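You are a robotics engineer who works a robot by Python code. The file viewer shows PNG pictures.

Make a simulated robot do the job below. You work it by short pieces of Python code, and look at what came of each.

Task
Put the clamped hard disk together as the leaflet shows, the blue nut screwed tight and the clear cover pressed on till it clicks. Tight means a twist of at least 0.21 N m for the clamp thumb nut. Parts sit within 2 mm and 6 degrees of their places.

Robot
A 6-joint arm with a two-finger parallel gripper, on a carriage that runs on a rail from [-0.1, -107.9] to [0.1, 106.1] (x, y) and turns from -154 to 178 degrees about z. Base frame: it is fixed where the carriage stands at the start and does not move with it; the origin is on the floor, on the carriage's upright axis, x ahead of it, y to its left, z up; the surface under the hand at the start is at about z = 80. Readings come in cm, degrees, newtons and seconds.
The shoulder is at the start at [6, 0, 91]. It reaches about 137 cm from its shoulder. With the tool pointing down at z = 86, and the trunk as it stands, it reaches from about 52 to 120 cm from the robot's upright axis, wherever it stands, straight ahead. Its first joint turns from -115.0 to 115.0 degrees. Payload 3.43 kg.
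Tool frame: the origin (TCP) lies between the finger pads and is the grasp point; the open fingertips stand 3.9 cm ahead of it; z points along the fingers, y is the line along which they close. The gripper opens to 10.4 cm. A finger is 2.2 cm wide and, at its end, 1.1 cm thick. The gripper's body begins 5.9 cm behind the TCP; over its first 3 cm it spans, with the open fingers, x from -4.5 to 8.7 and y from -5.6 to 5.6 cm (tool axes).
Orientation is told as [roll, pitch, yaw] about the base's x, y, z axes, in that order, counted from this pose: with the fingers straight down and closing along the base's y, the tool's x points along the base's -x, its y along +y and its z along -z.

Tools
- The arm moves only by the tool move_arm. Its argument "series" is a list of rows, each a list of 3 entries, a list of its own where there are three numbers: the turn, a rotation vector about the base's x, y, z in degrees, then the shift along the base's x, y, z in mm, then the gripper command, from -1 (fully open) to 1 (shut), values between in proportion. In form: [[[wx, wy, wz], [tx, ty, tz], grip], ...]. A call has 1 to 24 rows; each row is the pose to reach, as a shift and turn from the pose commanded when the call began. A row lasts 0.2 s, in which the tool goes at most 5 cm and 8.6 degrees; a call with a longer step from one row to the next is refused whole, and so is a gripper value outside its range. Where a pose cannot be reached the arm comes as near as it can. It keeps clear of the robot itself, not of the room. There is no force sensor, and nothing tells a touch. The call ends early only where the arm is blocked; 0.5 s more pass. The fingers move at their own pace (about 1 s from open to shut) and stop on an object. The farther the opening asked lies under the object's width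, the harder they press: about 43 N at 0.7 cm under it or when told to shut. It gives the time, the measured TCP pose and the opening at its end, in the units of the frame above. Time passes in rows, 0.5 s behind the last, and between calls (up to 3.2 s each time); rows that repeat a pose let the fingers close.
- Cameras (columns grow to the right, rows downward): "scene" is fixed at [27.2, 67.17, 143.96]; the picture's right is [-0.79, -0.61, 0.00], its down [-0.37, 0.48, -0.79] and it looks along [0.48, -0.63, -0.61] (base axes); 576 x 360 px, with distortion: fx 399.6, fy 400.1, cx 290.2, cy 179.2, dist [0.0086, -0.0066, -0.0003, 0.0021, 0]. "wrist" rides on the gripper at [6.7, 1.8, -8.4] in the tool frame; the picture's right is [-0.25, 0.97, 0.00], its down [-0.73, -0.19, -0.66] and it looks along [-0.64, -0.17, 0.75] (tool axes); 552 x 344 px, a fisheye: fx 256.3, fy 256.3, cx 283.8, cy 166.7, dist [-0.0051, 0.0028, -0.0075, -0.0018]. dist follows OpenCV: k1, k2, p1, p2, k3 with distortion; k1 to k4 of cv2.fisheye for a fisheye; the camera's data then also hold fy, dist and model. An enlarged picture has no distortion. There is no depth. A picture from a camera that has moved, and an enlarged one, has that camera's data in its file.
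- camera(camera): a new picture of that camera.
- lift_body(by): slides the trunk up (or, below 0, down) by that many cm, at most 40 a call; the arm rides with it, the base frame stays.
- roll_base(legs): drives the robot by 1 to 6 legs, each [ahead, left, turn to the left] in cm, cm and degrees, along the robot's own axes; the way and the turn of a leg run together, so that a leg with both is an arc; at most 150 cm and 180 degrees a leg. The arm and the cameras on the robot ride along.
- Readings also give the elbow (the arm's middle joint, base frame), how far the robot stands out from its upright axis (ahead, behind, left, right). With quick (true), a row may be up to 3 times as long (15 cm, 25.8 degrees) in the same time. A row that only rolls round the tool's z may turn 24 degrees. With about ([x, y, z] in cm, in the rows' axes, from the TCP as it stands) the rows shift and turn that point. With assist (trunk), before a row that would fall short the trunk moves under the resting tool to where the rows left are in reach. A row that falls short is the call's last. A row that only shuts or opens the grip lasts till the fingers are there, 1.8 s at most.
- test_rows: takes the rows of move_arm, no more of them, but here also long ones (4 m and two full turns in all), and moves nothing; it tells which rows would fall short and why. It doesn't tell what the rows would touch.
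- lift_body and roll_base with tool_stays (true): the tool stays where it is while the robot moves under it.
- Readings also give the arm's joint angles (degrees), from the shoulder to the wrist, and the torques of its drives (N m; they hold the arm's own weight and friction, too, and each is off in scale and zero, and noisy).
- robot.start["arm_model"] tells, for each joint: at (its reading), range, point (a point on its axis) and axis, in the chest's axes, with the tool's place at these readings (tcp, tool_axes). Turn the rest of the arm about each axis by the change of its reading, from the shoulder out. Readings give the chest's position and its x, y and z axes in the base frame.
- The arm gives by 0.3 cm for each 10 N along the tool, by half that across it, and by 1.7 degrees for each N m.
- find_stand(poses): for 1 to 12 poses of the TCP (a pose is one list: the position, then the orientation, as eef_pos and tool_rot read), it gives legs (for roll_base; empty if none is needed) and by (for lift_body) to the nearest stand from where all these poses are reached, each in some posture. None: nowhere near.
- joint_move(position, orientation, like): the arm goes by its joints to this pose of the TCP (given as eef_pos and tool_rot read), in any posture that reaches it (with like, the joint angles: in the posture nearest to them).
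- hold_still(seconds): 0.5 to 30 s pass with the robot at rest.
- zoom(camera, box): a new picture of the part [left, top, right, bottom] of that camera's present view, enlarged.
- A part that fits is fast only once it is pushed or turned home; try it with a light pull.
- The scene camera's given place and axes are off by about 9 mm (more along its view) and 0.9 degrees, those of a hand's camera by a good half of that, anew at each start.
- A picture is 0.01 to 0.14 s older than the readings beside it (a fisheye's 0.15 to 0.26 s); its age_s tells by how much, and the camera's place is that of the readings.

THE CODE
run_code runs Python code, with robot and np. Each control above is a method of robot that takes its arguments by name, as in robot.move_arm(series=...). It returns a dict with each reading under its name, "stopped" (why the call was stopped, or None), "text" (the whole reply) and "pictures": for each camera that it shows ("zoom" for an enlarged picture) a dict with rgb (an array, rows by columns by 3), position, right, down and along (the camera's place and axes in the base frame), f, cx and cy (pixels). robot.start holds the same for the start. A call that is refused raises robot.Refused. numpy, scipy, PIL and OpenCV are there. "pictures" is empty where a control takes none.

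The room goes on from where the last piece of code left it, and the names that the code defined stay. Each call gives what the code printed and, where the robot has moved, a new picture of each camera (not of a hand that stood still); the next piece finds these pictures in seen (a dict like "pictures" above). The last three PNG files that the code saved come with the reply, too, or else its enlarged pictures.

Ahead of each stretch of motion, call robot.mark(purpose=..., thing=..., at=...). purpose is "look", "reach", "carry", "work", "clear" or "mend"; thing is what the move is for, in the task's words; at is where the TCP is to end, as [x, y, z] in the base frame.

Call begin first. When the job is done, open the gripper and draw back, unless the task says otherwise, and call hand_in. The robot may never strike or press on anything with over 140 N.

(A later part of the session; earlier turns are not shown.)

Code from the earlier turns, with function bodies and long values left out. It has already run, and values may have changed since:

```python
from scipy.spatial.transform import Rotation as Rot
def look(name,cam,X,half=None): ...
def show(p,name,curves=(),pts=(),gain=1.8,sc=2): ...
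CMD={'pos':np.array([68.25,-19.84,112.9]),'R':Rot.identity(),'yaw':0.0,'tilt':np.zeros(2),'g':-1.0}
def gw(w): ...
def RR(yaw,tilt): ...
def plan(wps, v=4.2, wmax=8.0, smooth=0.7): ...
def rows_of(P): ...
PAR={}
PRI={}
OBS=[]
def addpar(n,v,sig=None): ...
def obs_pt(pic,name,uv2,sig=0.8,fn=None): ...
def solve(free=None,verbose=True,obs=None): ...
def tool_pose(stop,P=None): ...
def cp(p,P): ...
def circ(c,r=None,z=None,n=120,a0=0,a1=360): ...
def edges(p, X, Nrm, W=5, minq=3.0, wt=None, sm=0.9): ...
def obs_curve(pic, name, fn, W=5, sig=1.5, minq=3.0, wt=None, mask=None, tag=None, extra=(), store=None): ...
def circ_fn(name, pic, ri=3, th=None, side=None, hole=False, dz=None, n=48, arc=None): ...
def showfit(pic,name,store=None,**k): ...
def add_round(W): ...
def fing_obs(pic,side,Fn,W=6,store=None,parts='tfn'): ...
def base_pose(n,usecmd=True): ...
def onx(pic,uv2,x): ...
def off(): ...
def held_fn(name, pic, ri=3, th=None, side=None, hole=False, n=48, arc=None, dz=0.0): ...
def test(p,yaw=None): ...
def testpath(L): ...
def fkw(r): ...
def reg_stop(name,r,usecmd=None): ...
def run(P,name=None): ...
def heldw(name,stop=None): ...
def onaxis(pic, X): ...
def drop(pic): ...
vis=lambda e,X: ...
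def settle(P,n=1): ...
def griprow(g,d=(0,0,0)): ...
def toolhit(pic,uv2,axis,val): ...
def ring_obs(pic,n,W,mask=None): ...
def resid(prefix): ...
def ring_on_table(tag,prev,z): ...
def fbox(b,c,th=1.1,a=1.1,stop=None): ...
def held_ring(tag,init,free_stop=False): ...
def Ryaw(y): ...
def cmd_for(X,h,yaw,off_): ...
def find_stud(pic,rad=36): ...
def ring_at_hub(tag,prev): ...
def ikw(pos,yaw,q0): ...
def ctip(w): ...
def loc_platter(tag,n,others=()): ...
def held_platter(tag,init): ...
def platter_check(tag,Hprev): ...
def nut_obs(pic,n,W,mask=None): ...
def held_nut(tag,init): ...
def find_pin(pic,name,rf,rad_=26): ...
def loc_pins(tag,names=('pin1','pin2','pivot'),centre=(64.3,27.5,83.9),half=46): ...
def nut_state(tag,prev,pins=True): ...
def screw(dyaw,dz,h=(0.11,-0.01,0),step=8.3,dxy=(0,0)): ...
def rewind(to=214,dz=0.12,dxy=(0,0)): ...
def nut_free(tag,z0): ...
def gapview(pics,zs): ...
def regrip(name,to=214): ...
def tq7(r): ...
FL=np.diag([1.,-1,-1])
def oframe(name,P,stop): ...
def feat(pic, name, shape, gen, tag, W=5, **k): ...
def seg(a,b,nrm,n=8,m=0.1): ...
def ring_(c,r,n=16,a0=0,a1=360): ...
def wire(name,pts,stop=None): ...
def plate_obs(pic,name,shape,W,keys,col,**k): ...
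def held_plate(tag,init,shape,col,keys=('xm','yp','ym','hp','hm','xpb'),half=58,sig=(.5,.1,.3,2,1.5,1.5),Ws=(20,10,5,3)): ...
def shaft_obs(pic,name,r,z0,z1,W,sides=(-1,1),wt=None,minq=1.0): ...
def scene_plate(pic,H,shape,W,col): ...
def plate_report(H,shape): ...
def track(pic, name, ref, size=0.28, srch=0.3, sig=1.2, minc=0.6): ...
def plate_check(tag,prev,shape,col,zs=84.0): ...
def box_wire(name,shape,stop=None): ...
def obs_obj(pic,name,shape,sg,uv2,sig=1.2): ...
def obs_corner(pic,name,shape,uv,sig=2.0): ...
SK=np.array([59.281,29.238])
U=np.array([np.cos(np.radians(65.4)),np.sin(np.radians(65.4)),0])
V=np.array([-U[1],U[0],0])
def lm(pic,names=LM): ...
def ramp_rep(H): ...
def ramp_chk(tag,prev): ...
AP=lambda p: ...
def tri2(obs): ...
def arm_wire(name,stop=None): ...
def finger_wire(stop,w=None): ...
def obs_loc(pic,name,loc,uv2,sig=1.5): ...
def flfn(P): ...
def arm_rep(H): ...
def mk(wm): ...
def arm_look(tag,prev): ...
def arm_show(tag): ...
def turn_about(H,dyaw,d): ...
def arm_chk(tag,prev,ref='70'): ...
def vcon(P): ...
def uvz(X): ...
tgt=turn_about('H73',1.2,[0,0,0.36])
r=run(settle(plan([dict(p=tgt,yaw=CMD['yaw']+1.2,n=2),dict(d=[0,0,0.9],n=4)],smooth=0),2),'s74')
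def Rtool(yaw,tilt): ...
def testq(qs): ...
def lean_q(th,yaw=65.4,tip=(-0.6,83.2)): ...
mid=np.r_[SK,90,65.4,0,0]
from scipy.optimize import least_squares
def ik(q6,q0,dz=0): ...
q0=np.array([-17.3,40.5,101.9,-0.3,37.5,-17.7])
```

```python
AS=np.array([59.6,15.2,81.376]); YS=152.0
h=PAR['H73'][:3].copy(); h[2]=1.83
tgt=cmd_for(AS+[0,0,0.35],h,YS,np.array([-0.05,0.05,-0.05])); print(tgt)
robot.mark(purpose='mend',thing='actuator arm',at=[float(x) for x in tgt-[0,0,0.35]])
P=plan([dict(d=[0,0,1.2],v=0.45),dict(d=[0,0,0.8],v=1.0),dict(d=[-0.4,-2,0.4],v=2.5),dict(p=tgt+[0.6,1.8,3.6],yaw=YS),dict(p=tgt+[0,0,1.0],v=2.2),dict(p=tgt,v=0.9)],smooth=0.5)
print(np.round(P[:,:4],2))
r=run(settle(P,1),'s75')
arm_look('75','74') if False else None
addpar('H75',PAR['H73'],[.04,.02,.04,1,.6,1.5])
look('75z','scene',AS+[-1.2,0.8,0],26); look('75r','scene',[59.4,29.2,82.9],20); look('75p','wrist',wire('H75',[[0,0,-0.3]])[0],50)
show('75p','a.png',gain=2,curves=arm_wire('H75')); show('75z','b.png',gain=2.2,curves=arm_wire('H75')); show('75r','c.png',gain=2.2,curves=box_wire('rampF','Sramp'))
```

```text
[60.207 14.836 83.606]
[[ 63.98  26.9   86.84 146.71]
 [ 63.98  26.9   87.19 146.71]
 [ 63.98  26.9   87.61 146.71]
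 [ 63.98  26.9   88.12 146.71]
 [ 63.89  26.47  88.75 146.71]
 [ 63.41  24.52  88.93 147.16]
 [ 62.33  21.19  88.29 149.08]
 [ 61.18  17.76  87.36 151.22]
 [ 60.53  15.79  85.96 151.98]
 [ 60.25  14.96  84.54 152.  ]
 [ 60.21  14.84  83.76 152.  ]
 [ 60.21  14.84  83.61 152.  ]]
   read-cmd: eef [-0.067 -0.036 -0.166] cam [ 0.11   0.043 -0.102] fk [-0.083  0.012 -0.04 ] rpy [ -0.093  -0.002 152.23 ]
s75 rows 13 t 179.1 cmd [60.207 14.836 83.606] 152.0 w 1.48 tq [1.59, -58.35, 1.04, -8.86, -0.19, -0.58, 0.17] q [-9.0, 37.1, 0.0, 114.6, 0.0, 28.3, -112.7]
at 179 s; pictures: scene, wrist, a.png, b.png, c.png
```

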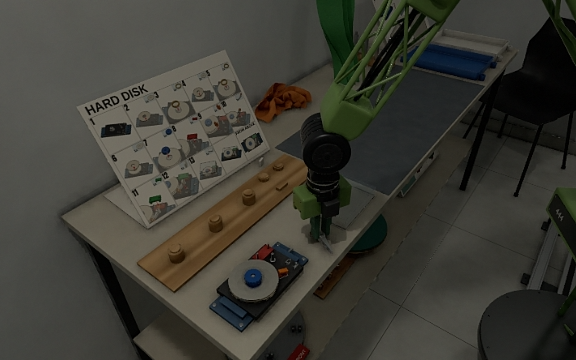

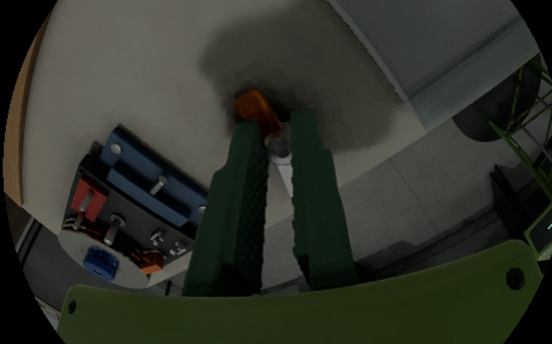

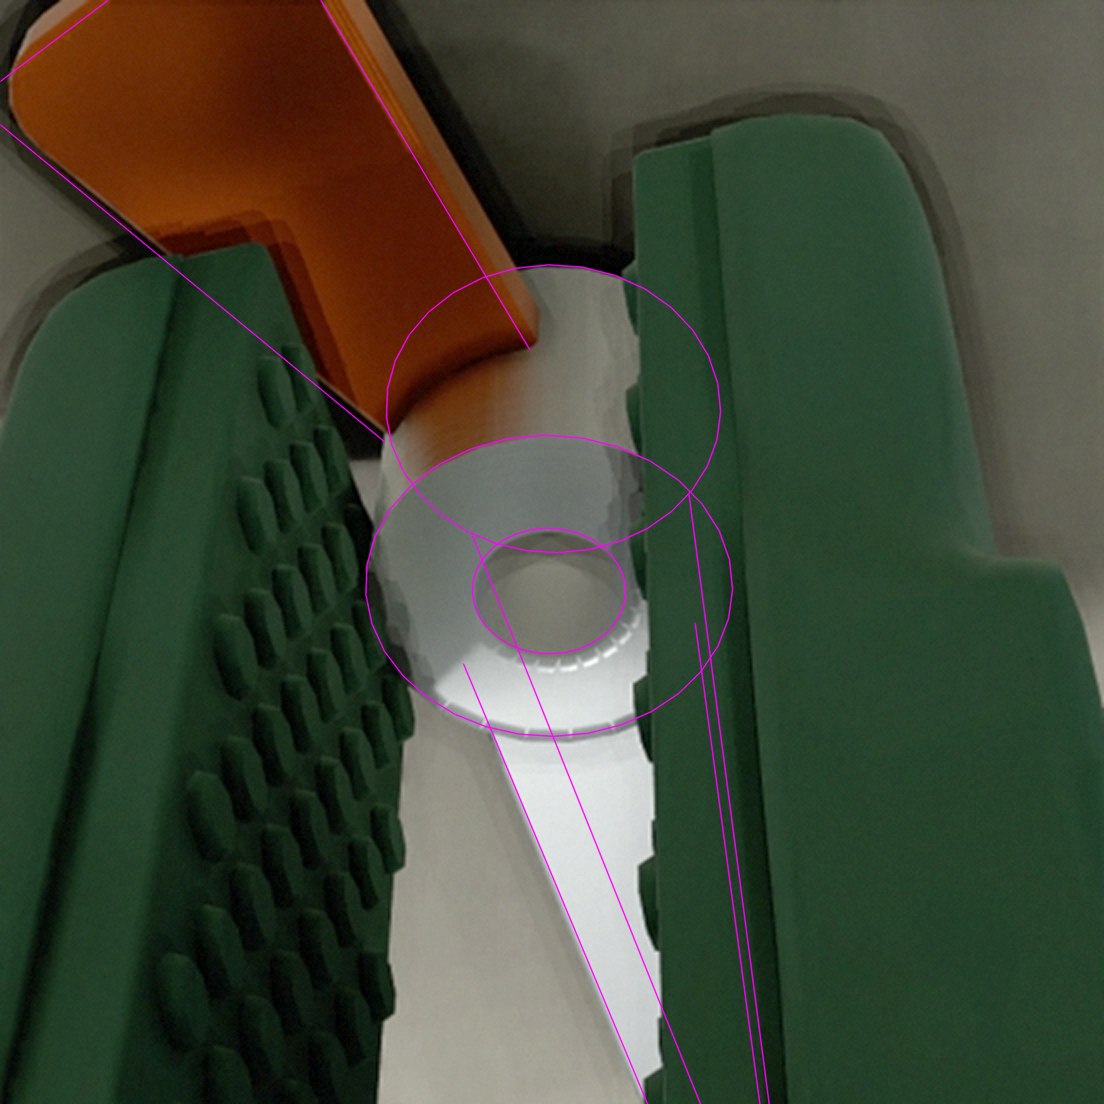

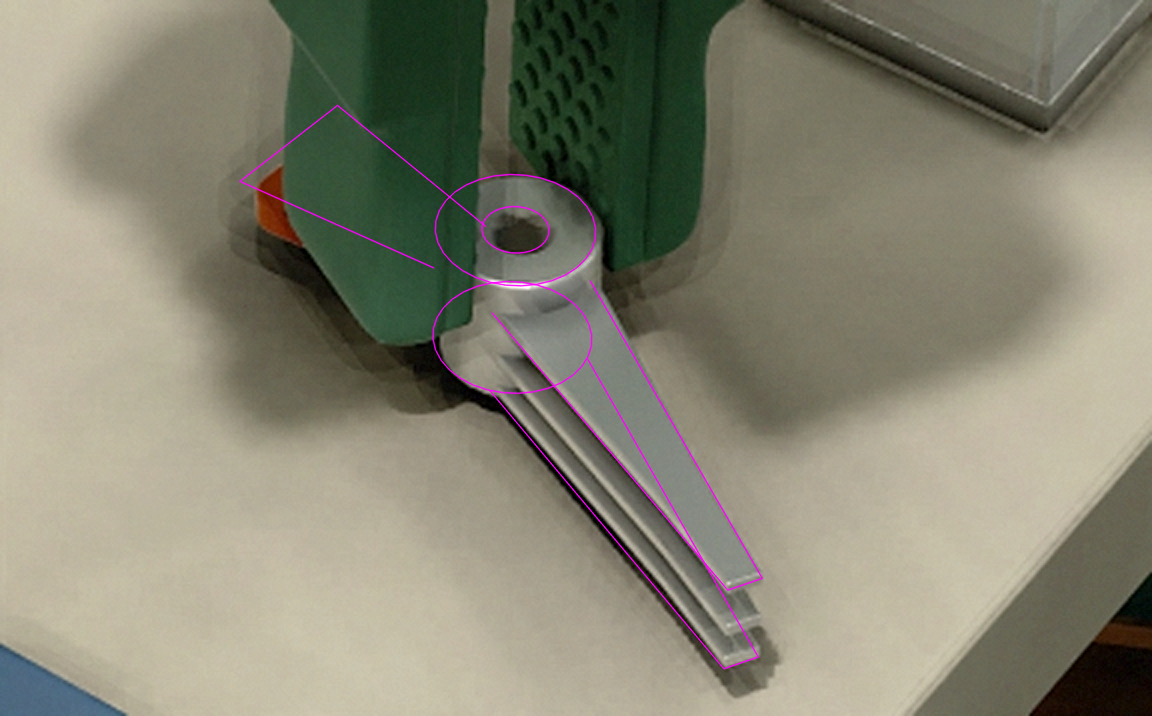

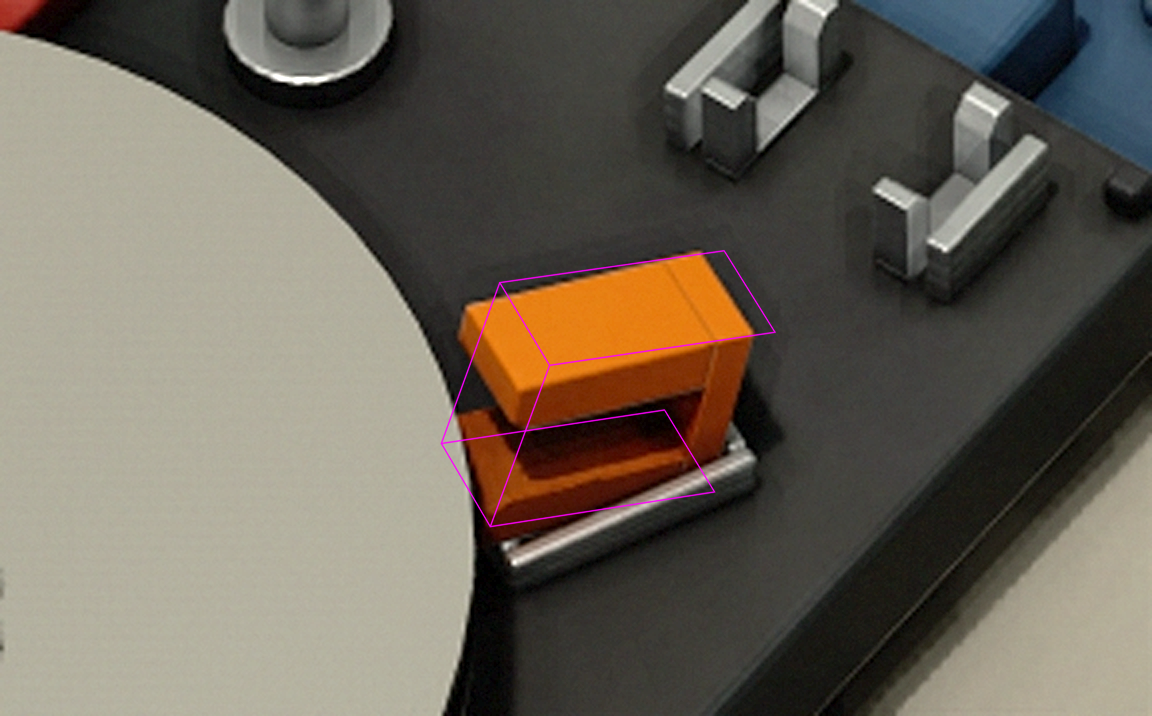

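```python
OBS[:]=[o for o in OBS if not(o['tag'][0]=='73r' and o['tag'][1].startswith('rampF'))]
for sg,uv in [((-1,-1,0),(466,304)),((-1,-1,-1),(701,252)),((-1,1,-1),(754,335)),((-1,1,0),(520,391)),((1,1,0),(496,542))]: obs_obj('75r','rampF','Sramp',sg,uv,1.2)
def zcon(P):
    R,t=oframe('rampF',P,'s73'); c=t+R@np.array([0.741,0,-1.761]); return np.array([(c[2]-81.82)/0.02])
OBS.append(dict(tag=('con2','rampF'),dep=['rampF'],f=zcon,sig=1))
solve(free=['rampF'])
print(uvz(wire('rampF',[[-.741,0,0],[-.741,0,-1.761],[.741,0,-1.761],[.741,0,0]])))
show('75r','a.png',gain=2.2,curves=box_wire('rampF','Sramp'))
obs_loc('75p','H75',[0,0,-0.03],(549,594),1.5); obs_loc('75z','H75',[0,0,-0.03],(520,234),1.2); obs_loc('75z','H75',[4.85,-0.185,-0.44],(728,587),1.5); obs_loc('75z','H75',[4.85,0.185,-0.44],(761,576),1.5)
solve(free=['H75','Ds75']); print(wire('H75',[[0,0,-1.5],[4.85,0,-1.5]]),off())
for th in (10,12,14): print(th,testq([np.r_[SK,90,65.4,0,0],lean_q(th,tip=(-0.4,83.0))])[:100])
```

```text
rampF [59.676 30.    82.911 63.662  0.31  78.187] +- [0.016 0.021 0.031 0.917 1.352 0.898]
rms 1.51 bad [(('75r', 'rampF(1, 1, 0)'), 3.4)]
[[ 0.705 -0.04  83.637]
 [-1.017  0.019 83.276]
 [-0.714  0.015 81.825]
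 [ 1.009 -0.044 82.186]]
H75 [ -0.65   -0.016   1.786 177.647  -0.037  -3.37 ] +- [0.022 0.011 0.029 0.395 0.598 0.554]
Ds75 [-0.039 -0.003 -0.023  0.003  0.007 -0.005] +- [0.037 0.048 0.056 0.1   0.1   0.1  ]
rms 0.27 bad []
[[59.513 15.206 80.204]
 [55.325 17.636 80.49 ]] [-0.052  0.003 -0.119]
10 every row is in reach
12 every row is in reach
14 every row is in reach
at 179 s; pictures: scene, wrist, a.png
```

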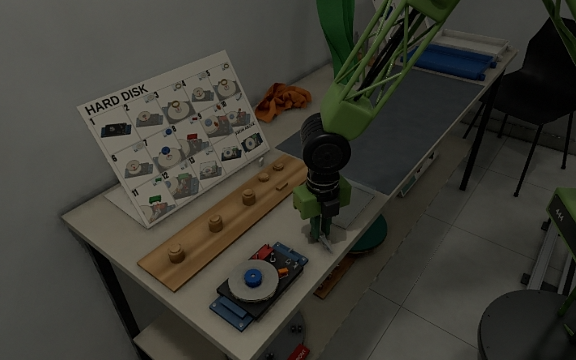

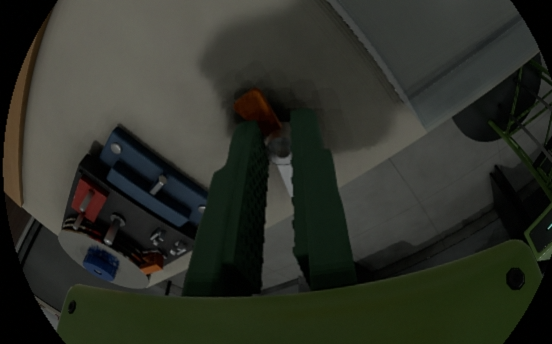

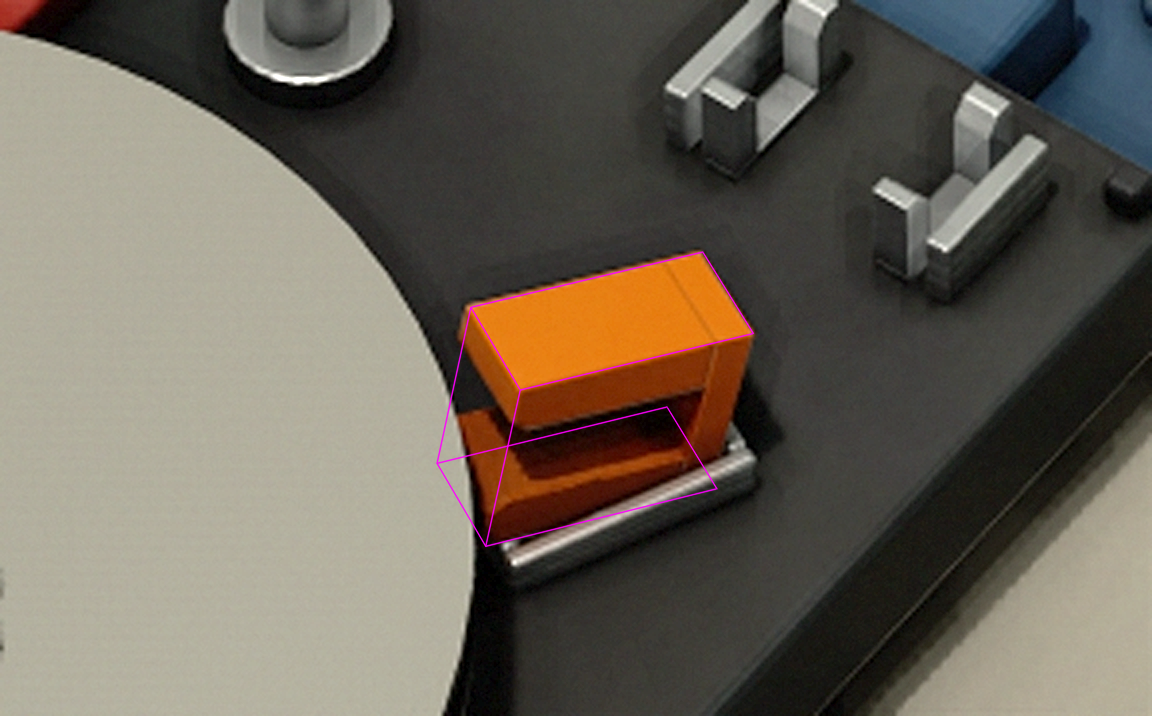

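```python
robot.mark(purpose='mend',thing='actuator arm',at=[float(x) for x in CMD['pos']-[0,0,0.33]])
P=np.vstack([griprow(CMD['g'],(0,0,-0.2)),griprow(CMD['g'],(0,0,-0.33)),griprow(CMD['g'],(0,0,-0.33)),griprow(gw(1.8),(0,0,-0.28)),griprow(gw(2.3),(0,0,-0.15))])
r=run(P,'s76')
TH=12.; TL=TH*V[:2]; Aax=np.sin(np.radians(TH))*U+np.cos(np.radians(TH))*np.array([0,0,1.]); Nax=np.cos(np.radians(TH))*U-np.sin(np.radians(TH))*np.array([0,0,1.])
Cc=np.r_[SK,81.82]-0.70*U
gp=Cc-0.05*Nax+(1.22+2.33)*Aax; hov=gp+1.5*Aax-np.array([-0.05,0.05,0]); print(gp,hov)
if r['ok']:
    robot.mark(purpose='mend',thing='orange ramp',at=[float(x) for x in gp])
    P=plan([dict(d=[0,0,1.8],v=1.6),dict(d=[0,1.5,2.6],yaw=140,v=3,g=gw(2.0)),dict(p=hov+[-0.2,-0.6,1.6],yaw=66,tilt=TL,g=gw(1.7)),dict(p=hov,yaw=65.4,v=1.0)],wmax=7.8)
    print(np.round(P[:,:6],2))
    r=run(settle(P,2),'s77')
    look('77p','wrist',[59.3,29.2,83.2],46); look('77w','wrist',[61,27.5,82.3],92); look('77z','scene',[59.4,29.2,83.2],22); look('77a','scene',AS+[-1.2,0.8,0],26)
    show('77p','a.png',curves=box_wire('rampF','Sramp'),pts=lm('77p'),gain=2.3)
    show('77w','b.png',curves=box_wire('rampF','Sramp'),pts=lm('77w'),gain=2.2)
    show('77z','c.png',curves=box_wire('rampF','Sramp')+finger_wire('s77'),pts=lm('77z'),gain=2.2)
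```

```text
read-cmd: eef [-0.077  0.084 -0.196] cam [-0.042  0.047 -0.244] fk [-0.073  0.181  0.039] rpy [ -0.084   0.057 152.273]
s76 rows 5 t 180.3 cmd [60.207 14.836 83.456] 152.0 w 2.24 tq [1.67, -57.98, 0.83, -8.17, -0.03, -0.51, 0.16] q [-9.1, 37.2, 0.0, 114.5, 0.0, 28.2, -112.6]
[59.276 29.228 85.303] [59.456 29.462 86.77 ]
[[ 60.21  14.84  83.87 151.96   0.     0.  ]
 [ 60.21  15.03  85.09 150.45   0.     0.  ]
 [ 60.2   15.72  86.66 145.03  -0.05   0.02]
 [ 60.16  16.81  87.68 137.43  -0.52   0.24]
 [ 60.07  18.08  87.93 129.72  -1.52   0.69]
 [ 59.98  19.38  87.98 122.02  -2.65   1.21]
 [ 59.88  20.68  88.03 114.33  -3.79   1.73]
 [ 59.78  21.98  88.09 106.63  -4.92   2.25]
 [ 59.68  23.29  88.14  98.93  -6.05   2.77]
 [ 59.58  24.59  88.19  91.24  -7.19   3.29]
 [ 59.48  25.89  88.25  83.54  -8.32   3.81]
 [ 59.38  27.19  88.3   75.85  -9.46   4.33]
 [ 59.31  28.36  88.22  69.17 -10.44   4.78]
 [ 59.35  29.07  87.67  66.03 -10.87   4.98]
 [ 59.43  29.37  87.01  65.49 -10.91   5.  ]
 [ 59.46  29.46  86.77  65.4  -10.91   5.  ]]
   read-cmd: eef [-0.006  0.068 -0.14 ] cam [ 0.112 -0.14  -0.206] fk [-0.007  0.095  0.022] rpy [-0.125 11.806 65.515]
s77 rows 18 t 183.9 cmd [59.456 29.462 86.77 ] 65.4 w 1.72 tq [1.65, -66.23, 1.46, -10.38, -0.17, -0.3, 0.13] q [-18.3, 43.0, 0.0, 94.2, -4.3, 54.2, -13.9]
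at 184 s; pictures: scene, wrist, a.png, b.png, c.png
```

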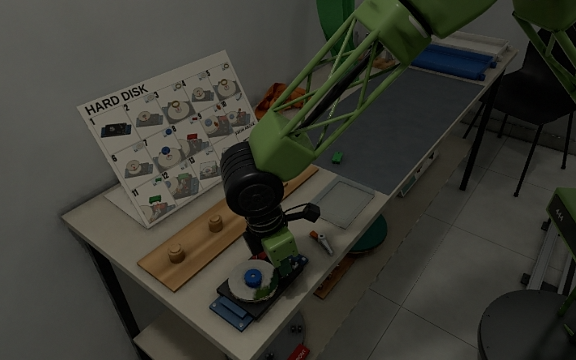

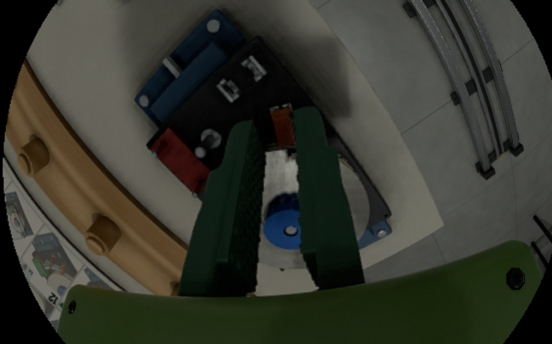

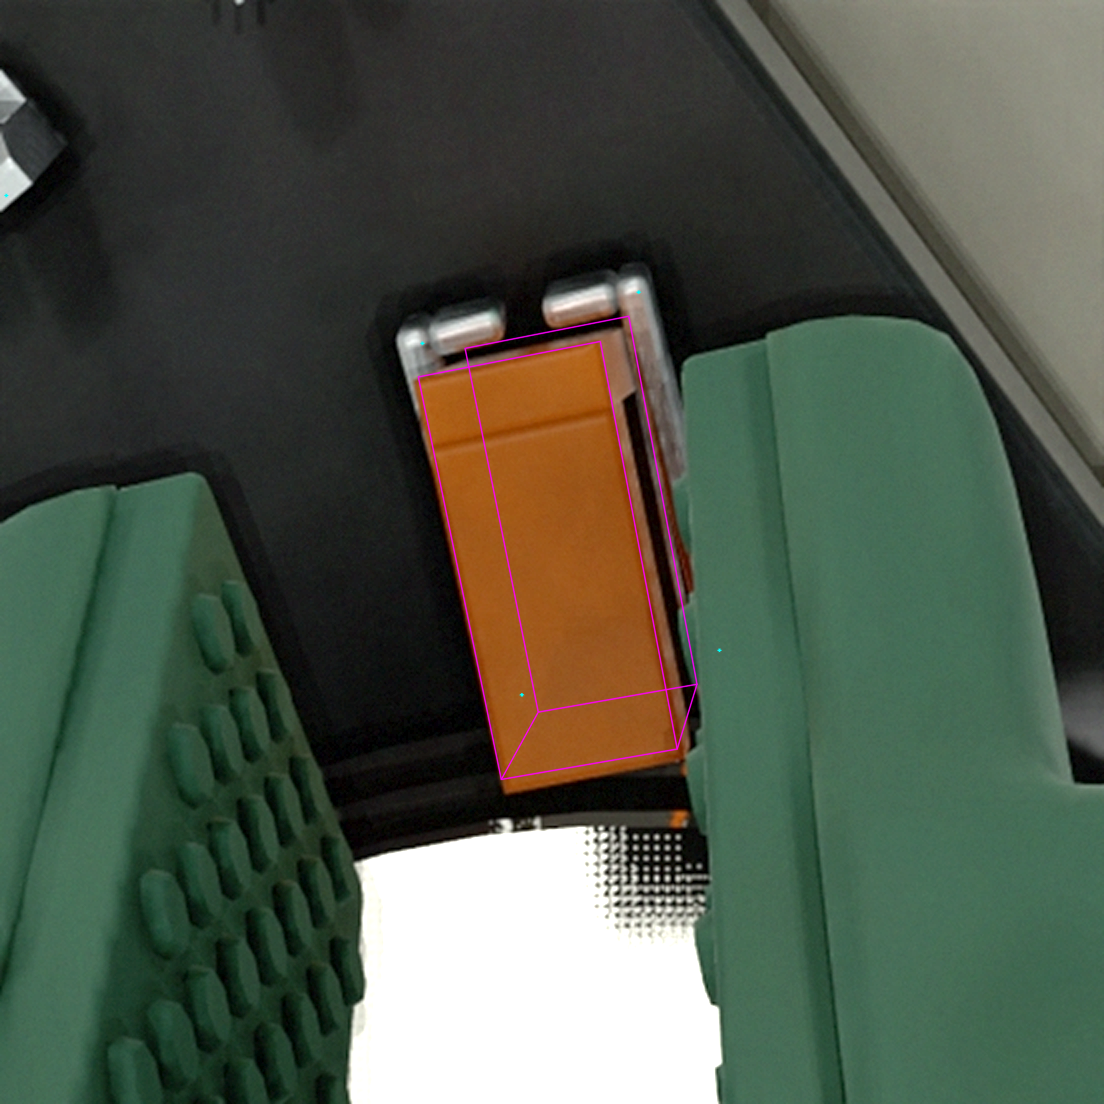

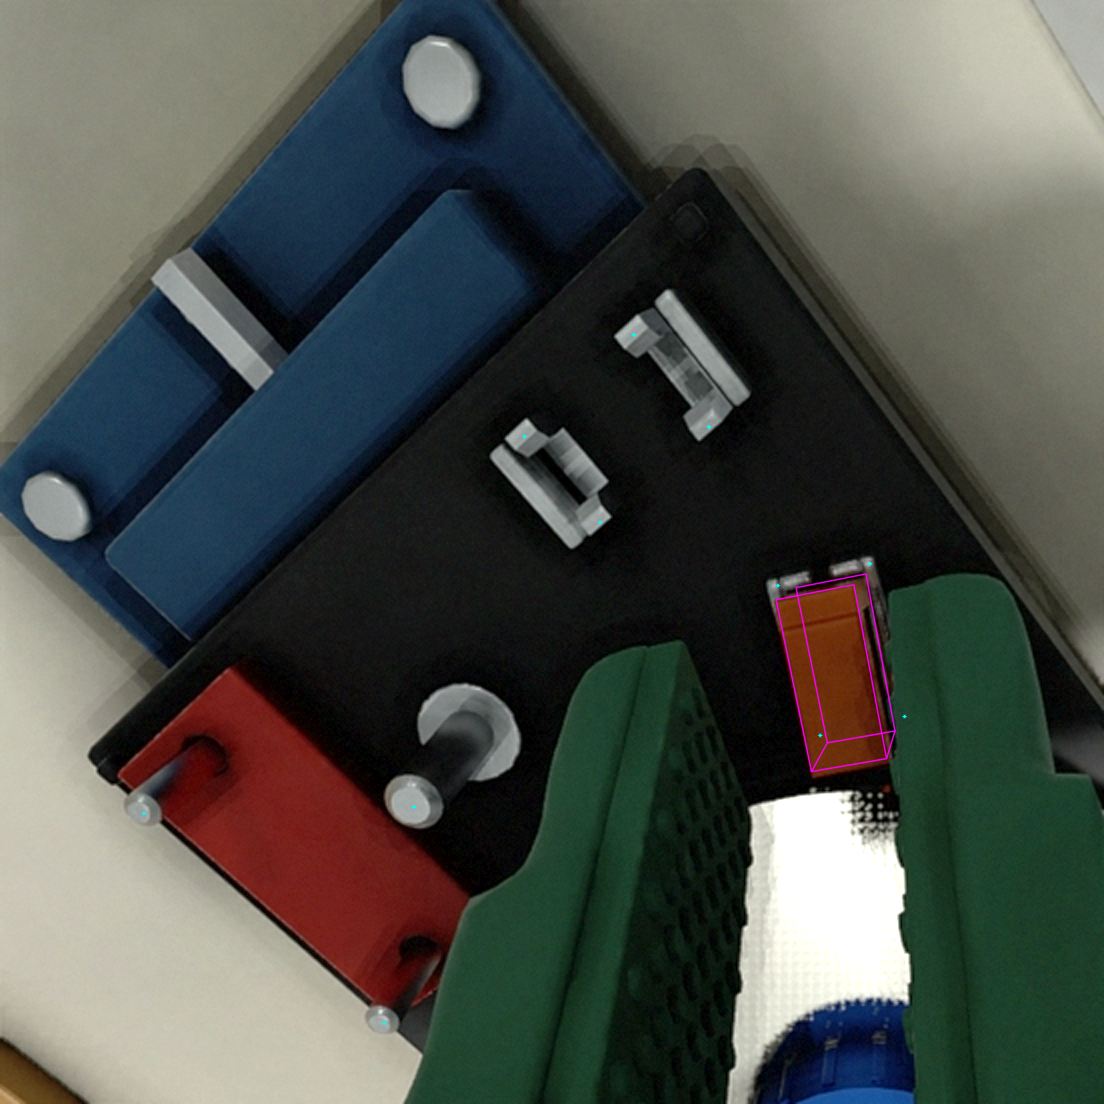

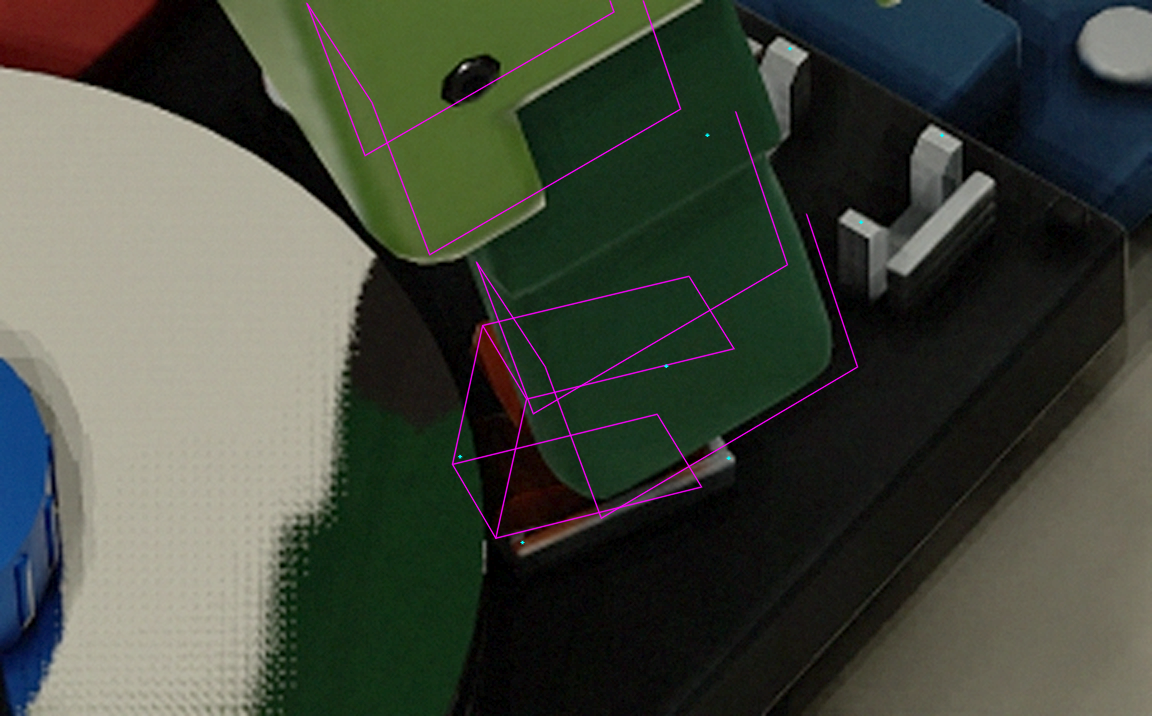

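```python
PRI['Ds77']=(np.zeros(6),np.array([.1]*3+[.15]*3))
for n,uv in dict(fA=(521,433),fB=(597,520),fC=(631,332),pivot=(412,801),pin1=(143,808),pin2=(383,1019)).items(): obs_pt('77w',n,uv,1.5)
obs_pt('77p','kA',(416,335),2.0); obs_pt('77p','kB',(633,284),2.0)
for sg,uv in [((-1,-1,-1),(414,378)),((-1,1,-1),(600,343)),((-1,-1,0),(506,794)),((-1,1,0),(683,762))]: obs_obj('77p','rampF','Sramp',sg,uv,1.5)
OBS[:]=[o for o in OBS if o['tag']!=('75r','rampF(1, 1, 0)')]
sr=PAR['Sramp'].copy(); PRI['Sramp']=(sr.copy(),np.array([.01,.01,.04,.1]))
solve(free=['Ds77','rampF','Sramp'],obs=None)
W4=wire('rampF',np.array([[-1,0,0],[-1,0,-1],[1,0,-1],[1,0,0]])*PAR['Sramp'][:3]); print(uvz(W4)); print(off())
Cc=W4[2].copy(); Cc+=V*(uvz(W4[:2].mean(0))[0,1]-uvz(Cc)[0,1])
gp=np.r_[SK,81.82]+U*uvz(Cc)[0,0]+V*uvz(Cc)[0,1]-0.07*Nax+(1.22+2.33)*Aax; tgt=gp-off(); print(gp,tgt-CMD['pos'])
r=run(settle(plan([dict(p=tgt,n=3)],smooth=0),2),'s78')
def rf_chk(tag,ref):
    look(tag+'p','wrist',[59.3,29.2,83.2],46); look(tag+'w','wrist',[61,27.5,82.3],92); look(tag+'z','scene',[59.4,29.2,83.2],22)
    PRI['Ds'+tag]=(np.zeros(6),np.array([.1]*3+[.15]*3))
    print([track(tag+'w',n,ref+'w') for n in ('fA','fB','fC','fD','pivot','pin1','pin2')]); solve(free=['Ds'+tag])
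    R,t=tool_pose('s'+tag); print('tcp-gp n,v,a',(t-gp)@Nax,(t-gp)@V,(t-gp)@Aax,'off',off())
    show(tag+'p','a.png',curves=box_wire('rampF','Sramp'),pts=lm(tag+'p'),gain=2.3); show(tag+'z','b.png',curves=box_wire('rampF','Sramp')+finger_wire('s'+tag),pts=lm(tag+'z'),gain=2.2)
rf_chk('78','77')
```

```text
Ds77 [-0.019  0.032  0.014 -0.007 -0.102  0.053] +- [0.016 0.014 0.036 0.145 0.141 0.113]
rampF [59.664 30.076 83.008 63.966 -0.599 76.212] +- [0.014 0.014 0.023 0.979 1.33  0.802]
Sramp [0.739 0.396 1.785 0.22 ] +- [0.003 0.003 0.008 0.1  ]
rms 0.87 bad [(('56r', 'ramp(-1, -1, -1)'), 1.9), (('con2', 'rampF'), 2.4)]
[[ 0.746  0.01  83.725]
 [-0.988  0.04  83.3  ]
 [-0.636  0.022 81.865]
 [ 1.097 -0.008 82.29 ]]
[ 0.014  0.039 -0.088]
[59.272 29.279 85.307] [-0.198 -0.222 -1.375]
   read-cmd: eef [-0.028  0.071 -0.055] cam [ 0.088 -0.123 -0.064] fk [-0.009  0.092  0.111] rpy [-0.116 11.777 65.549]
s78 rows 5 t 185.0 cmd [59.258 29.239 85.395] 65.4 w 1.72 tq [1.16, -67.05, 0.99, -9.94, -0.26, -0.49, 0.16] q [-18.3, 43.5, 0.0, 95.1, -4.4, 52.7, -13.8]
[0.99, 0.98, 0.99, 0.98, 0.99, 0.85, 0.89]
Ds78 [ 0.016 -0.024 -0.04  -0.012  0.04   0.048] +- [0.022 0.011 0.045 0.148 0.148 0.129]
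rms 4.22 bad [(('78w', 'pin1'), 7.3), (('78w', 'pin2'), 8.4)]
tcp-gp n,v,a -0.04801392611029233 -0.03779450833661988 0.042352290283459125 off [ 0.033 -0.011 -0.036]
at 185 s; pictures: scene, wrist, a.png, b.png
```

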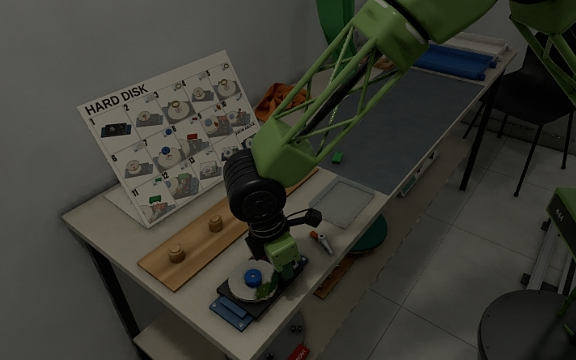

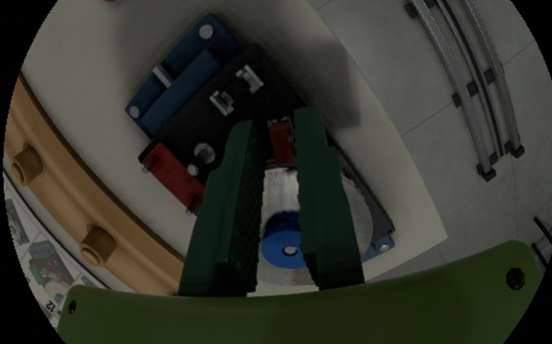

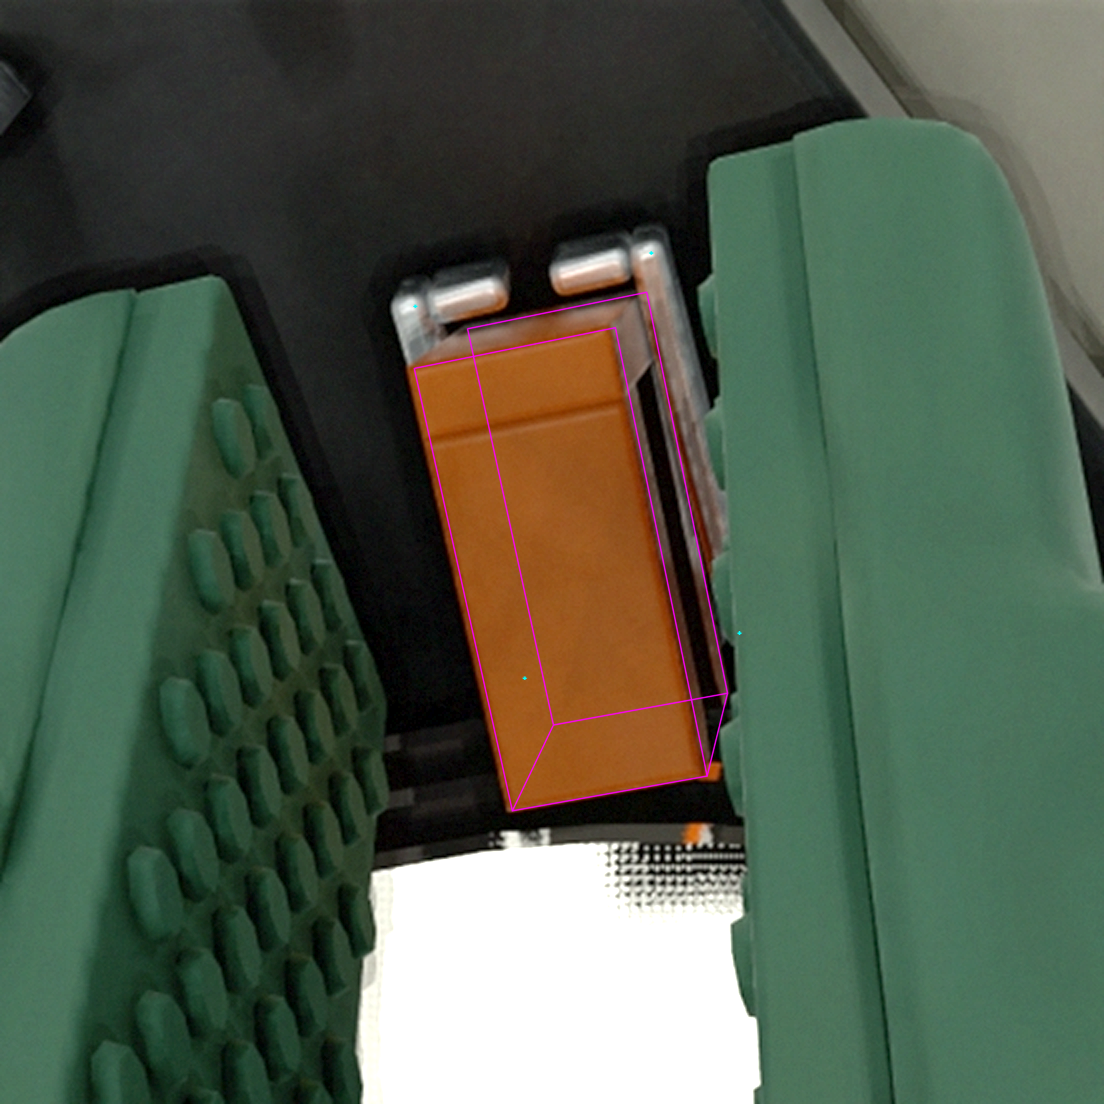

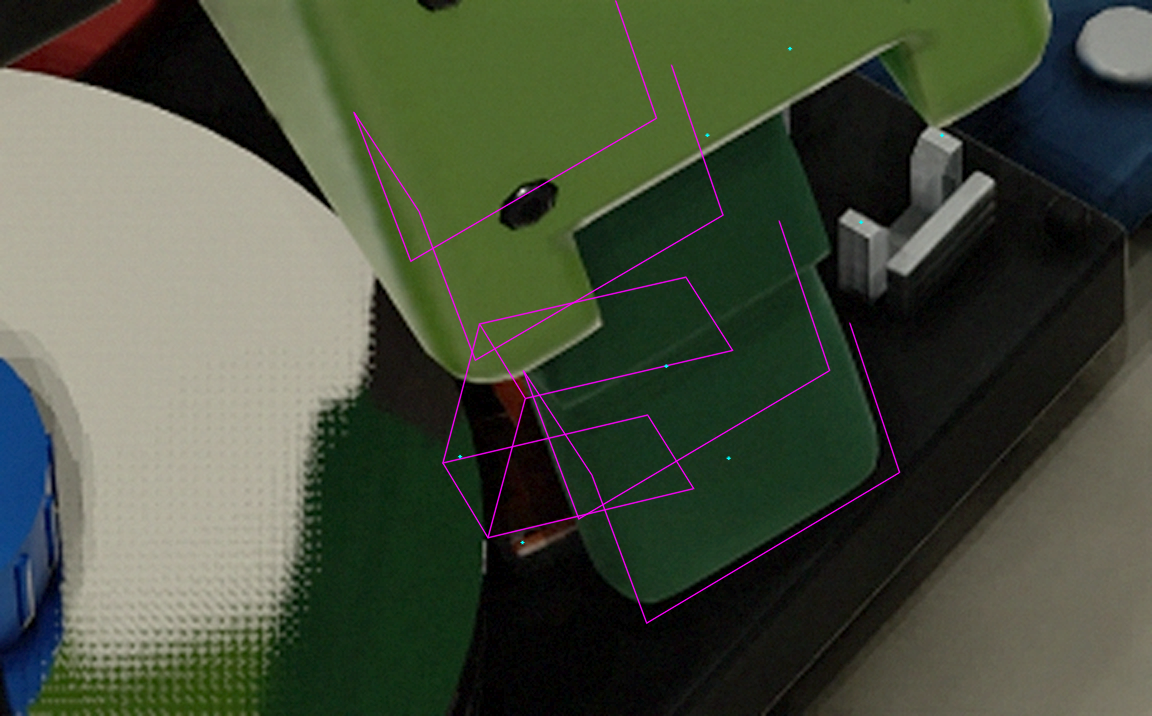

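```python
P=np.vstack([griprow(gw(1.0),0.03*V),griprow(gw(0.25),0.03*V),griprow(gw(0.25),0.03*V),griprow(gw(0.25),0.03*V)])
r=run(P,'s79'); rf_chk('79','78')
```

```text
read-cmd: eef [-0.011 -0.072 -0.095] cam [-0.    -0.102 -0.027] fk [0.032 0.138 0.169] rpy [-0.083 11.74  65.508]
s79 rows 4 t 186.4 cmd [59.231 29.252 85.395] 65.4 w 0.83 tq [1.46, -66.89, 1.05, -10.51, -0.25, -0.39, 0.22] q [-18.3, 43.5, 0.0, 95.0, -4.3, 52.8, -13.8]
[1.0, 1.0, 1.0, 1.0, 1.0, 0.99, 0.99]
Ds79 [-0.023  0.051 -0.03  -0.005  0.01   0.043] +- [0.019 0.011 0.035 0.145 0.145 0.108]
rms 0.11 bad []
tcp-gp n,v,a -0.029185493051346097 0.057397719252073855 0.07554234626939922 off [-0.016  0.039 -0.008]
at 186 s; pictures: scene, wrist, a.png, b.png
```

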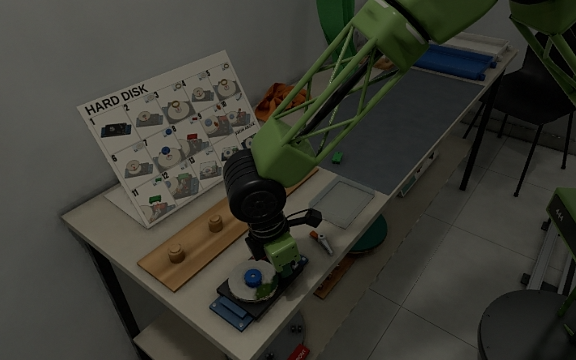

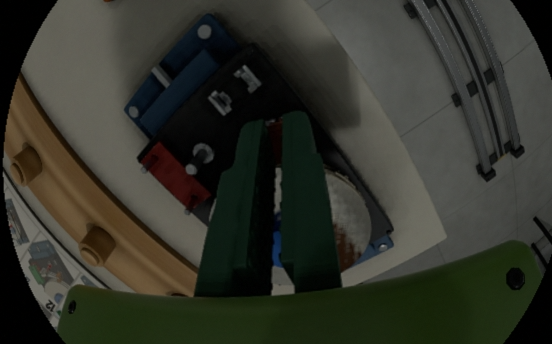

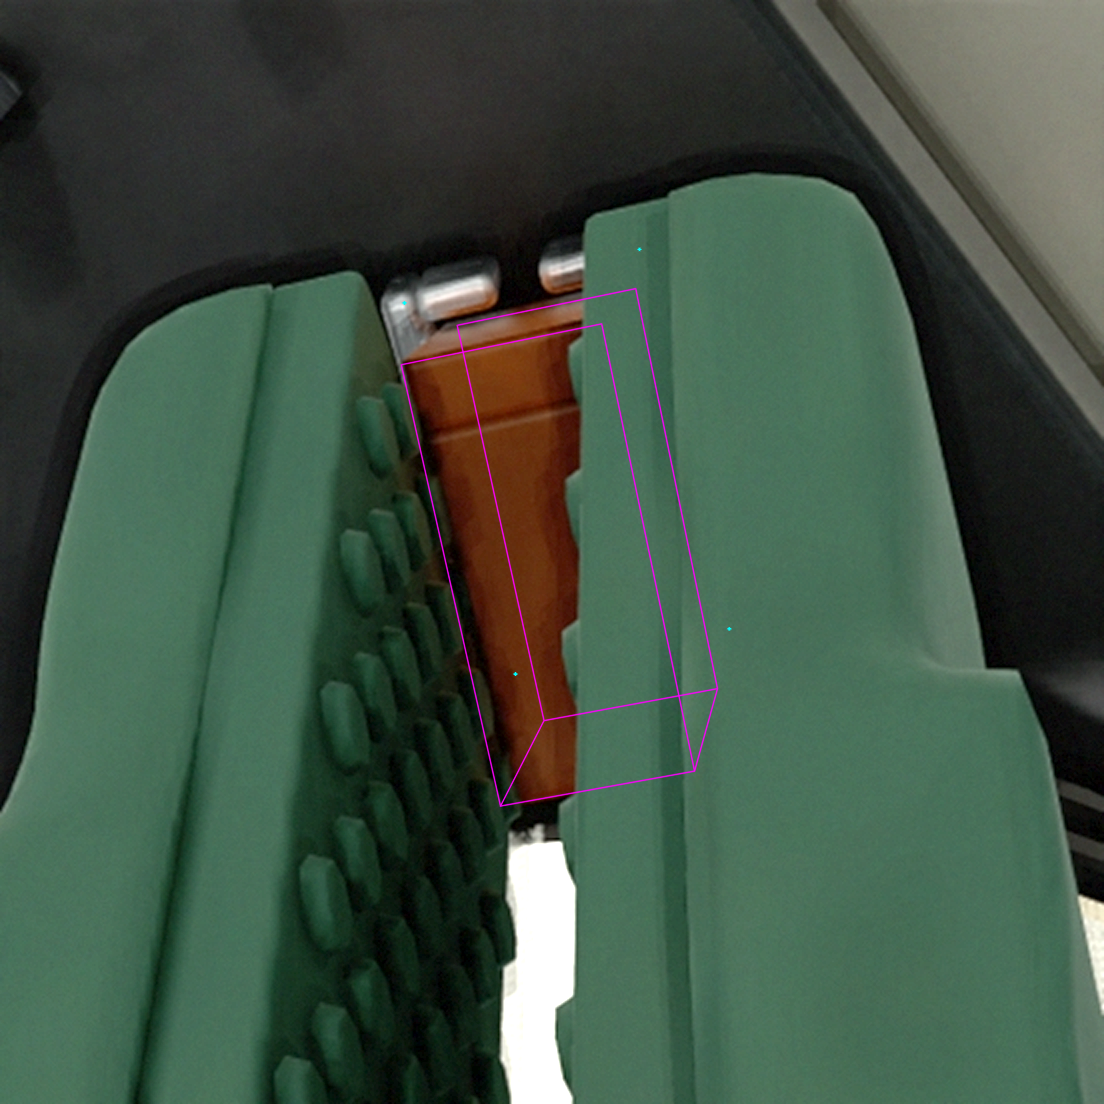

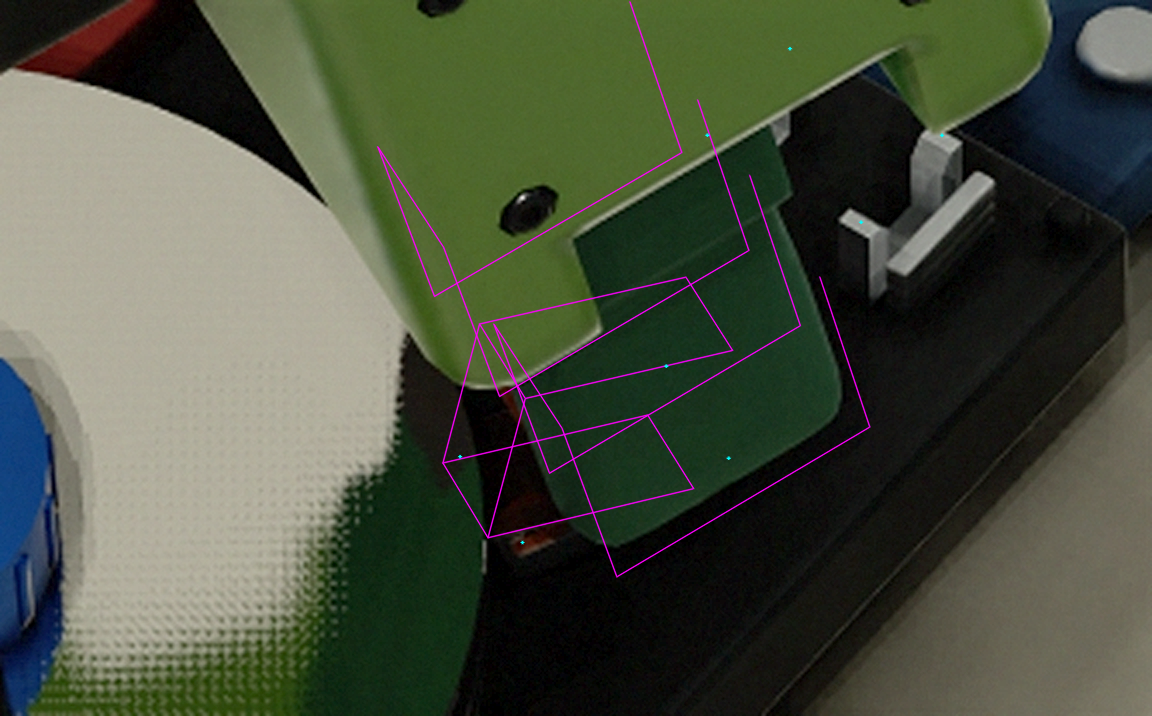

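```python
R,t=tool_pose('s79'); Rw,tw=oframe('rampF',PAR,'s79')
hpos=R.T@(tw-t); Q=(R@FL).T@Rw; e=Rot.from_matrix(Q)
def toH(Q,hpos,y0):
    f=lambda x:Rot.from_matrix((Rot.from_euler('z',x[0],degrees=True)*Rot.from_rotvec(np.radians([x[1],x[2],0]))).as_matrix().T@Q).as_rotvec()
    return np.r_[hpos,least_squares(f,[y0,0,60]).x]
H79=toH(Q,hpos,180); H79[1]=-0.015; H79[3]=180; H79[4]=0; print(H79); addpar('H79',H79,[.04,.02,.04,.5,.5,1.5])
Cl=R.T@(wire('H79',[[0.739,0,-1.785]])[0]-t); print('C in tool',Cl)
YT=128.; V2=np.array([-np.sin(np.radians(YT)),np.cos(np.radians(YT)),0]); U2=np.array([np.cos(np.radians(YT)),np.sin(np.radians(YT)),0]); TL2=-40*V2[:2]
Rt=Rtool(YT,TL2); spot=np.array([66,18.3,79.87])+0.74*U2
tgt=spot+[0,0,0.45]-Rt@Cl; print(tgt,'finger corner z',(tgt+Rt@np.array([1.1,0,2.33]))[2]-0.45-79.87,'ramp up',np.degrees(np.arccos((Rt@FL@Q)[2,2])))
robot.mark(purpose='mend',thing='orange ramp',at=[float(x) for x in tgt-[0,0,0.45]])
c0=CMD['pos'].copy()
P1=plan([dict(d=-0.1*U+[0,0,0.06]),dict(d=-0.1*U+[0,0,0.33]),dict(d=-0.25*U+[0,0,0.5])],smooth=0)
sv_=dict(CMD); CMD['pos']=P1[-1,:3].copy()
P2=plan([dict(d=-0.3*U+[0,0,2.2],v=1.6),dict(p=(c0+tgt)/2+[0,0,4.5],yaw=100,tilt=TL2*0.35),dict(p=tgt+[0,0,2.5],yaw=YT,tilt=TL2),dict(p=tgt,v=1.2)],wmax=7.5)
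CMD.update(sv_); P=np.vstack([P1,P2]); print(np.round(P[:,:6],1)); print(testq([q[:6] for q in P[:24]])[:200])
q=np.array([-18.3,43.5,95,-4.3,52.8,-13.8])
for p_ in P[::2]: q,c=ik(p_[:6],q); print(q.round(0),end=' ')
```

```text
[ -1.366  -0.015   2.146 180.      0.     64.469]
C in tool [-0.074 -0.015  3.582]
[66.985 17.015 83.017] finger corner z 0.20461455760501224 ramp up 24.488213831171883
[[ 59.2  29.2  85.5  65.4 -10.9   5. ]
 [ 59.1  29.1  85.8  65.4 -10.9   5. ]
 [ 59.   28.8  86.3  65.4 -10.9   5. ]
 [ 59.   28.8  86.7  65.4 -10.9   5. ]
 [ 59.   28.6  87.7  65.9 -10.6   5. ]
 [ 59.3  28.   88.4  68.9  -8.7   5.4]
 [ 60.   27.2  88.5  74.4  -5.2   5.9]
 [ 60.7  26.2  88.6  80.3  -1.5   6.6]
 [ 61.4  25.3  88.6  86.2   2.3   7.2]
 [ 62.2  24.4  88.7  92.1   6.    7.8]
 [ 62.9  23.4  88.6  97.9   9.8   8.7]
 [ 63.6  22.4  88.3 103.4  13.5  10.7]
 [ 64.3  21.3  87.7 108.6  17.3  13.5]
 [ 65.   20.1  87.1 113.7  21.1  16.5]
 [ 65.7  19.   86.6 118.9  24.8  19.4]
 [ 66.4  17.9  86.  123.8  28.5  22.3]
 [ 66.9  17.2  85.2 127.2  30.9  24.2]
 [ 67.   17.   84.2 128.   31.5  24.6]
 [ 67.   17.   83.3 128.   31.5  24.6]
 [ 67.   17.   83.  128.   31.5  24.6]]
every row is in reach
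[-18.  44.  95.  -4.  53. -14.] [-18.  43.  95.  -4.  53. -14.] [-18.  42.  95.  -4.  54. -15.] [-16.  40.  98.   1.  50. -29.] [-12.  39. 100.   9.  45. -50.] [ -9.  38. 103.  20.  41. -74.] [ -5.  39. 104.  33.  43. -99.] [  -1.   41.  104.   44.   48. -122.] [   3.   43.  104.   51.   54. -138.] [   3.   45.  105.   52.   53. -141.]
at 186 s; pictures: scene, wrist
```

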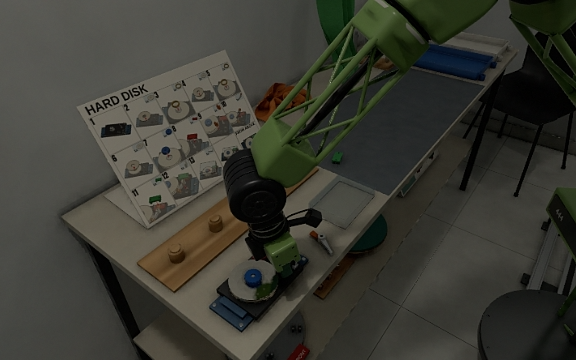

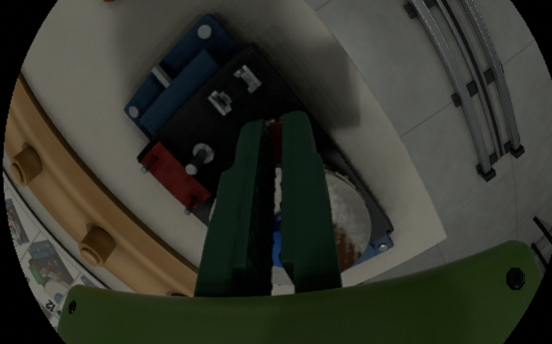

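```python
r=run(settle(P,2),'s80')
addpar('H80',PAR['H79'],[.04,.02,.04,.5,.5,2])
look('80p','wrist',wire('H80',[[0,0,-0.9]])[0],46); look('80z','scene',spot+[0,0,1],20); look('80r','scene',[59.4,29.2,82.9],24)
show('80p','a.png',curves=box_wire('H80','Sramp'),gain=2.3); show('80z','b.png',curves=box_wire('H80','Sramp')+finger_wire('s80'),gain=2.2); show('80r','c.png',gain=2.2)
print(wire('H80',[[0.739,0,-1.785]]))
```

```text
read-cmd: eef [-0.195 -0.025 -0.197] cam [-0.234  0.161 -0.123] fk [-0.211  0.112 -0.055] rpy [ -0.283 -40.189 128.093]
s80 rows 22 t 190.9 cmd [66.985 17.015 83.017] 128.0 w 0.83 tq [1.41, -66.01, 1.41, -8.42, 0.39, -0.06, 0.19] q [2.9, 44.8, 0.0, 105.0, 52.8, 52.9, -141.9]
[[65.336 18.982 80.21 ]]
at 191 s; pictures: scene, wrist, a.png, b.png, c.png
```

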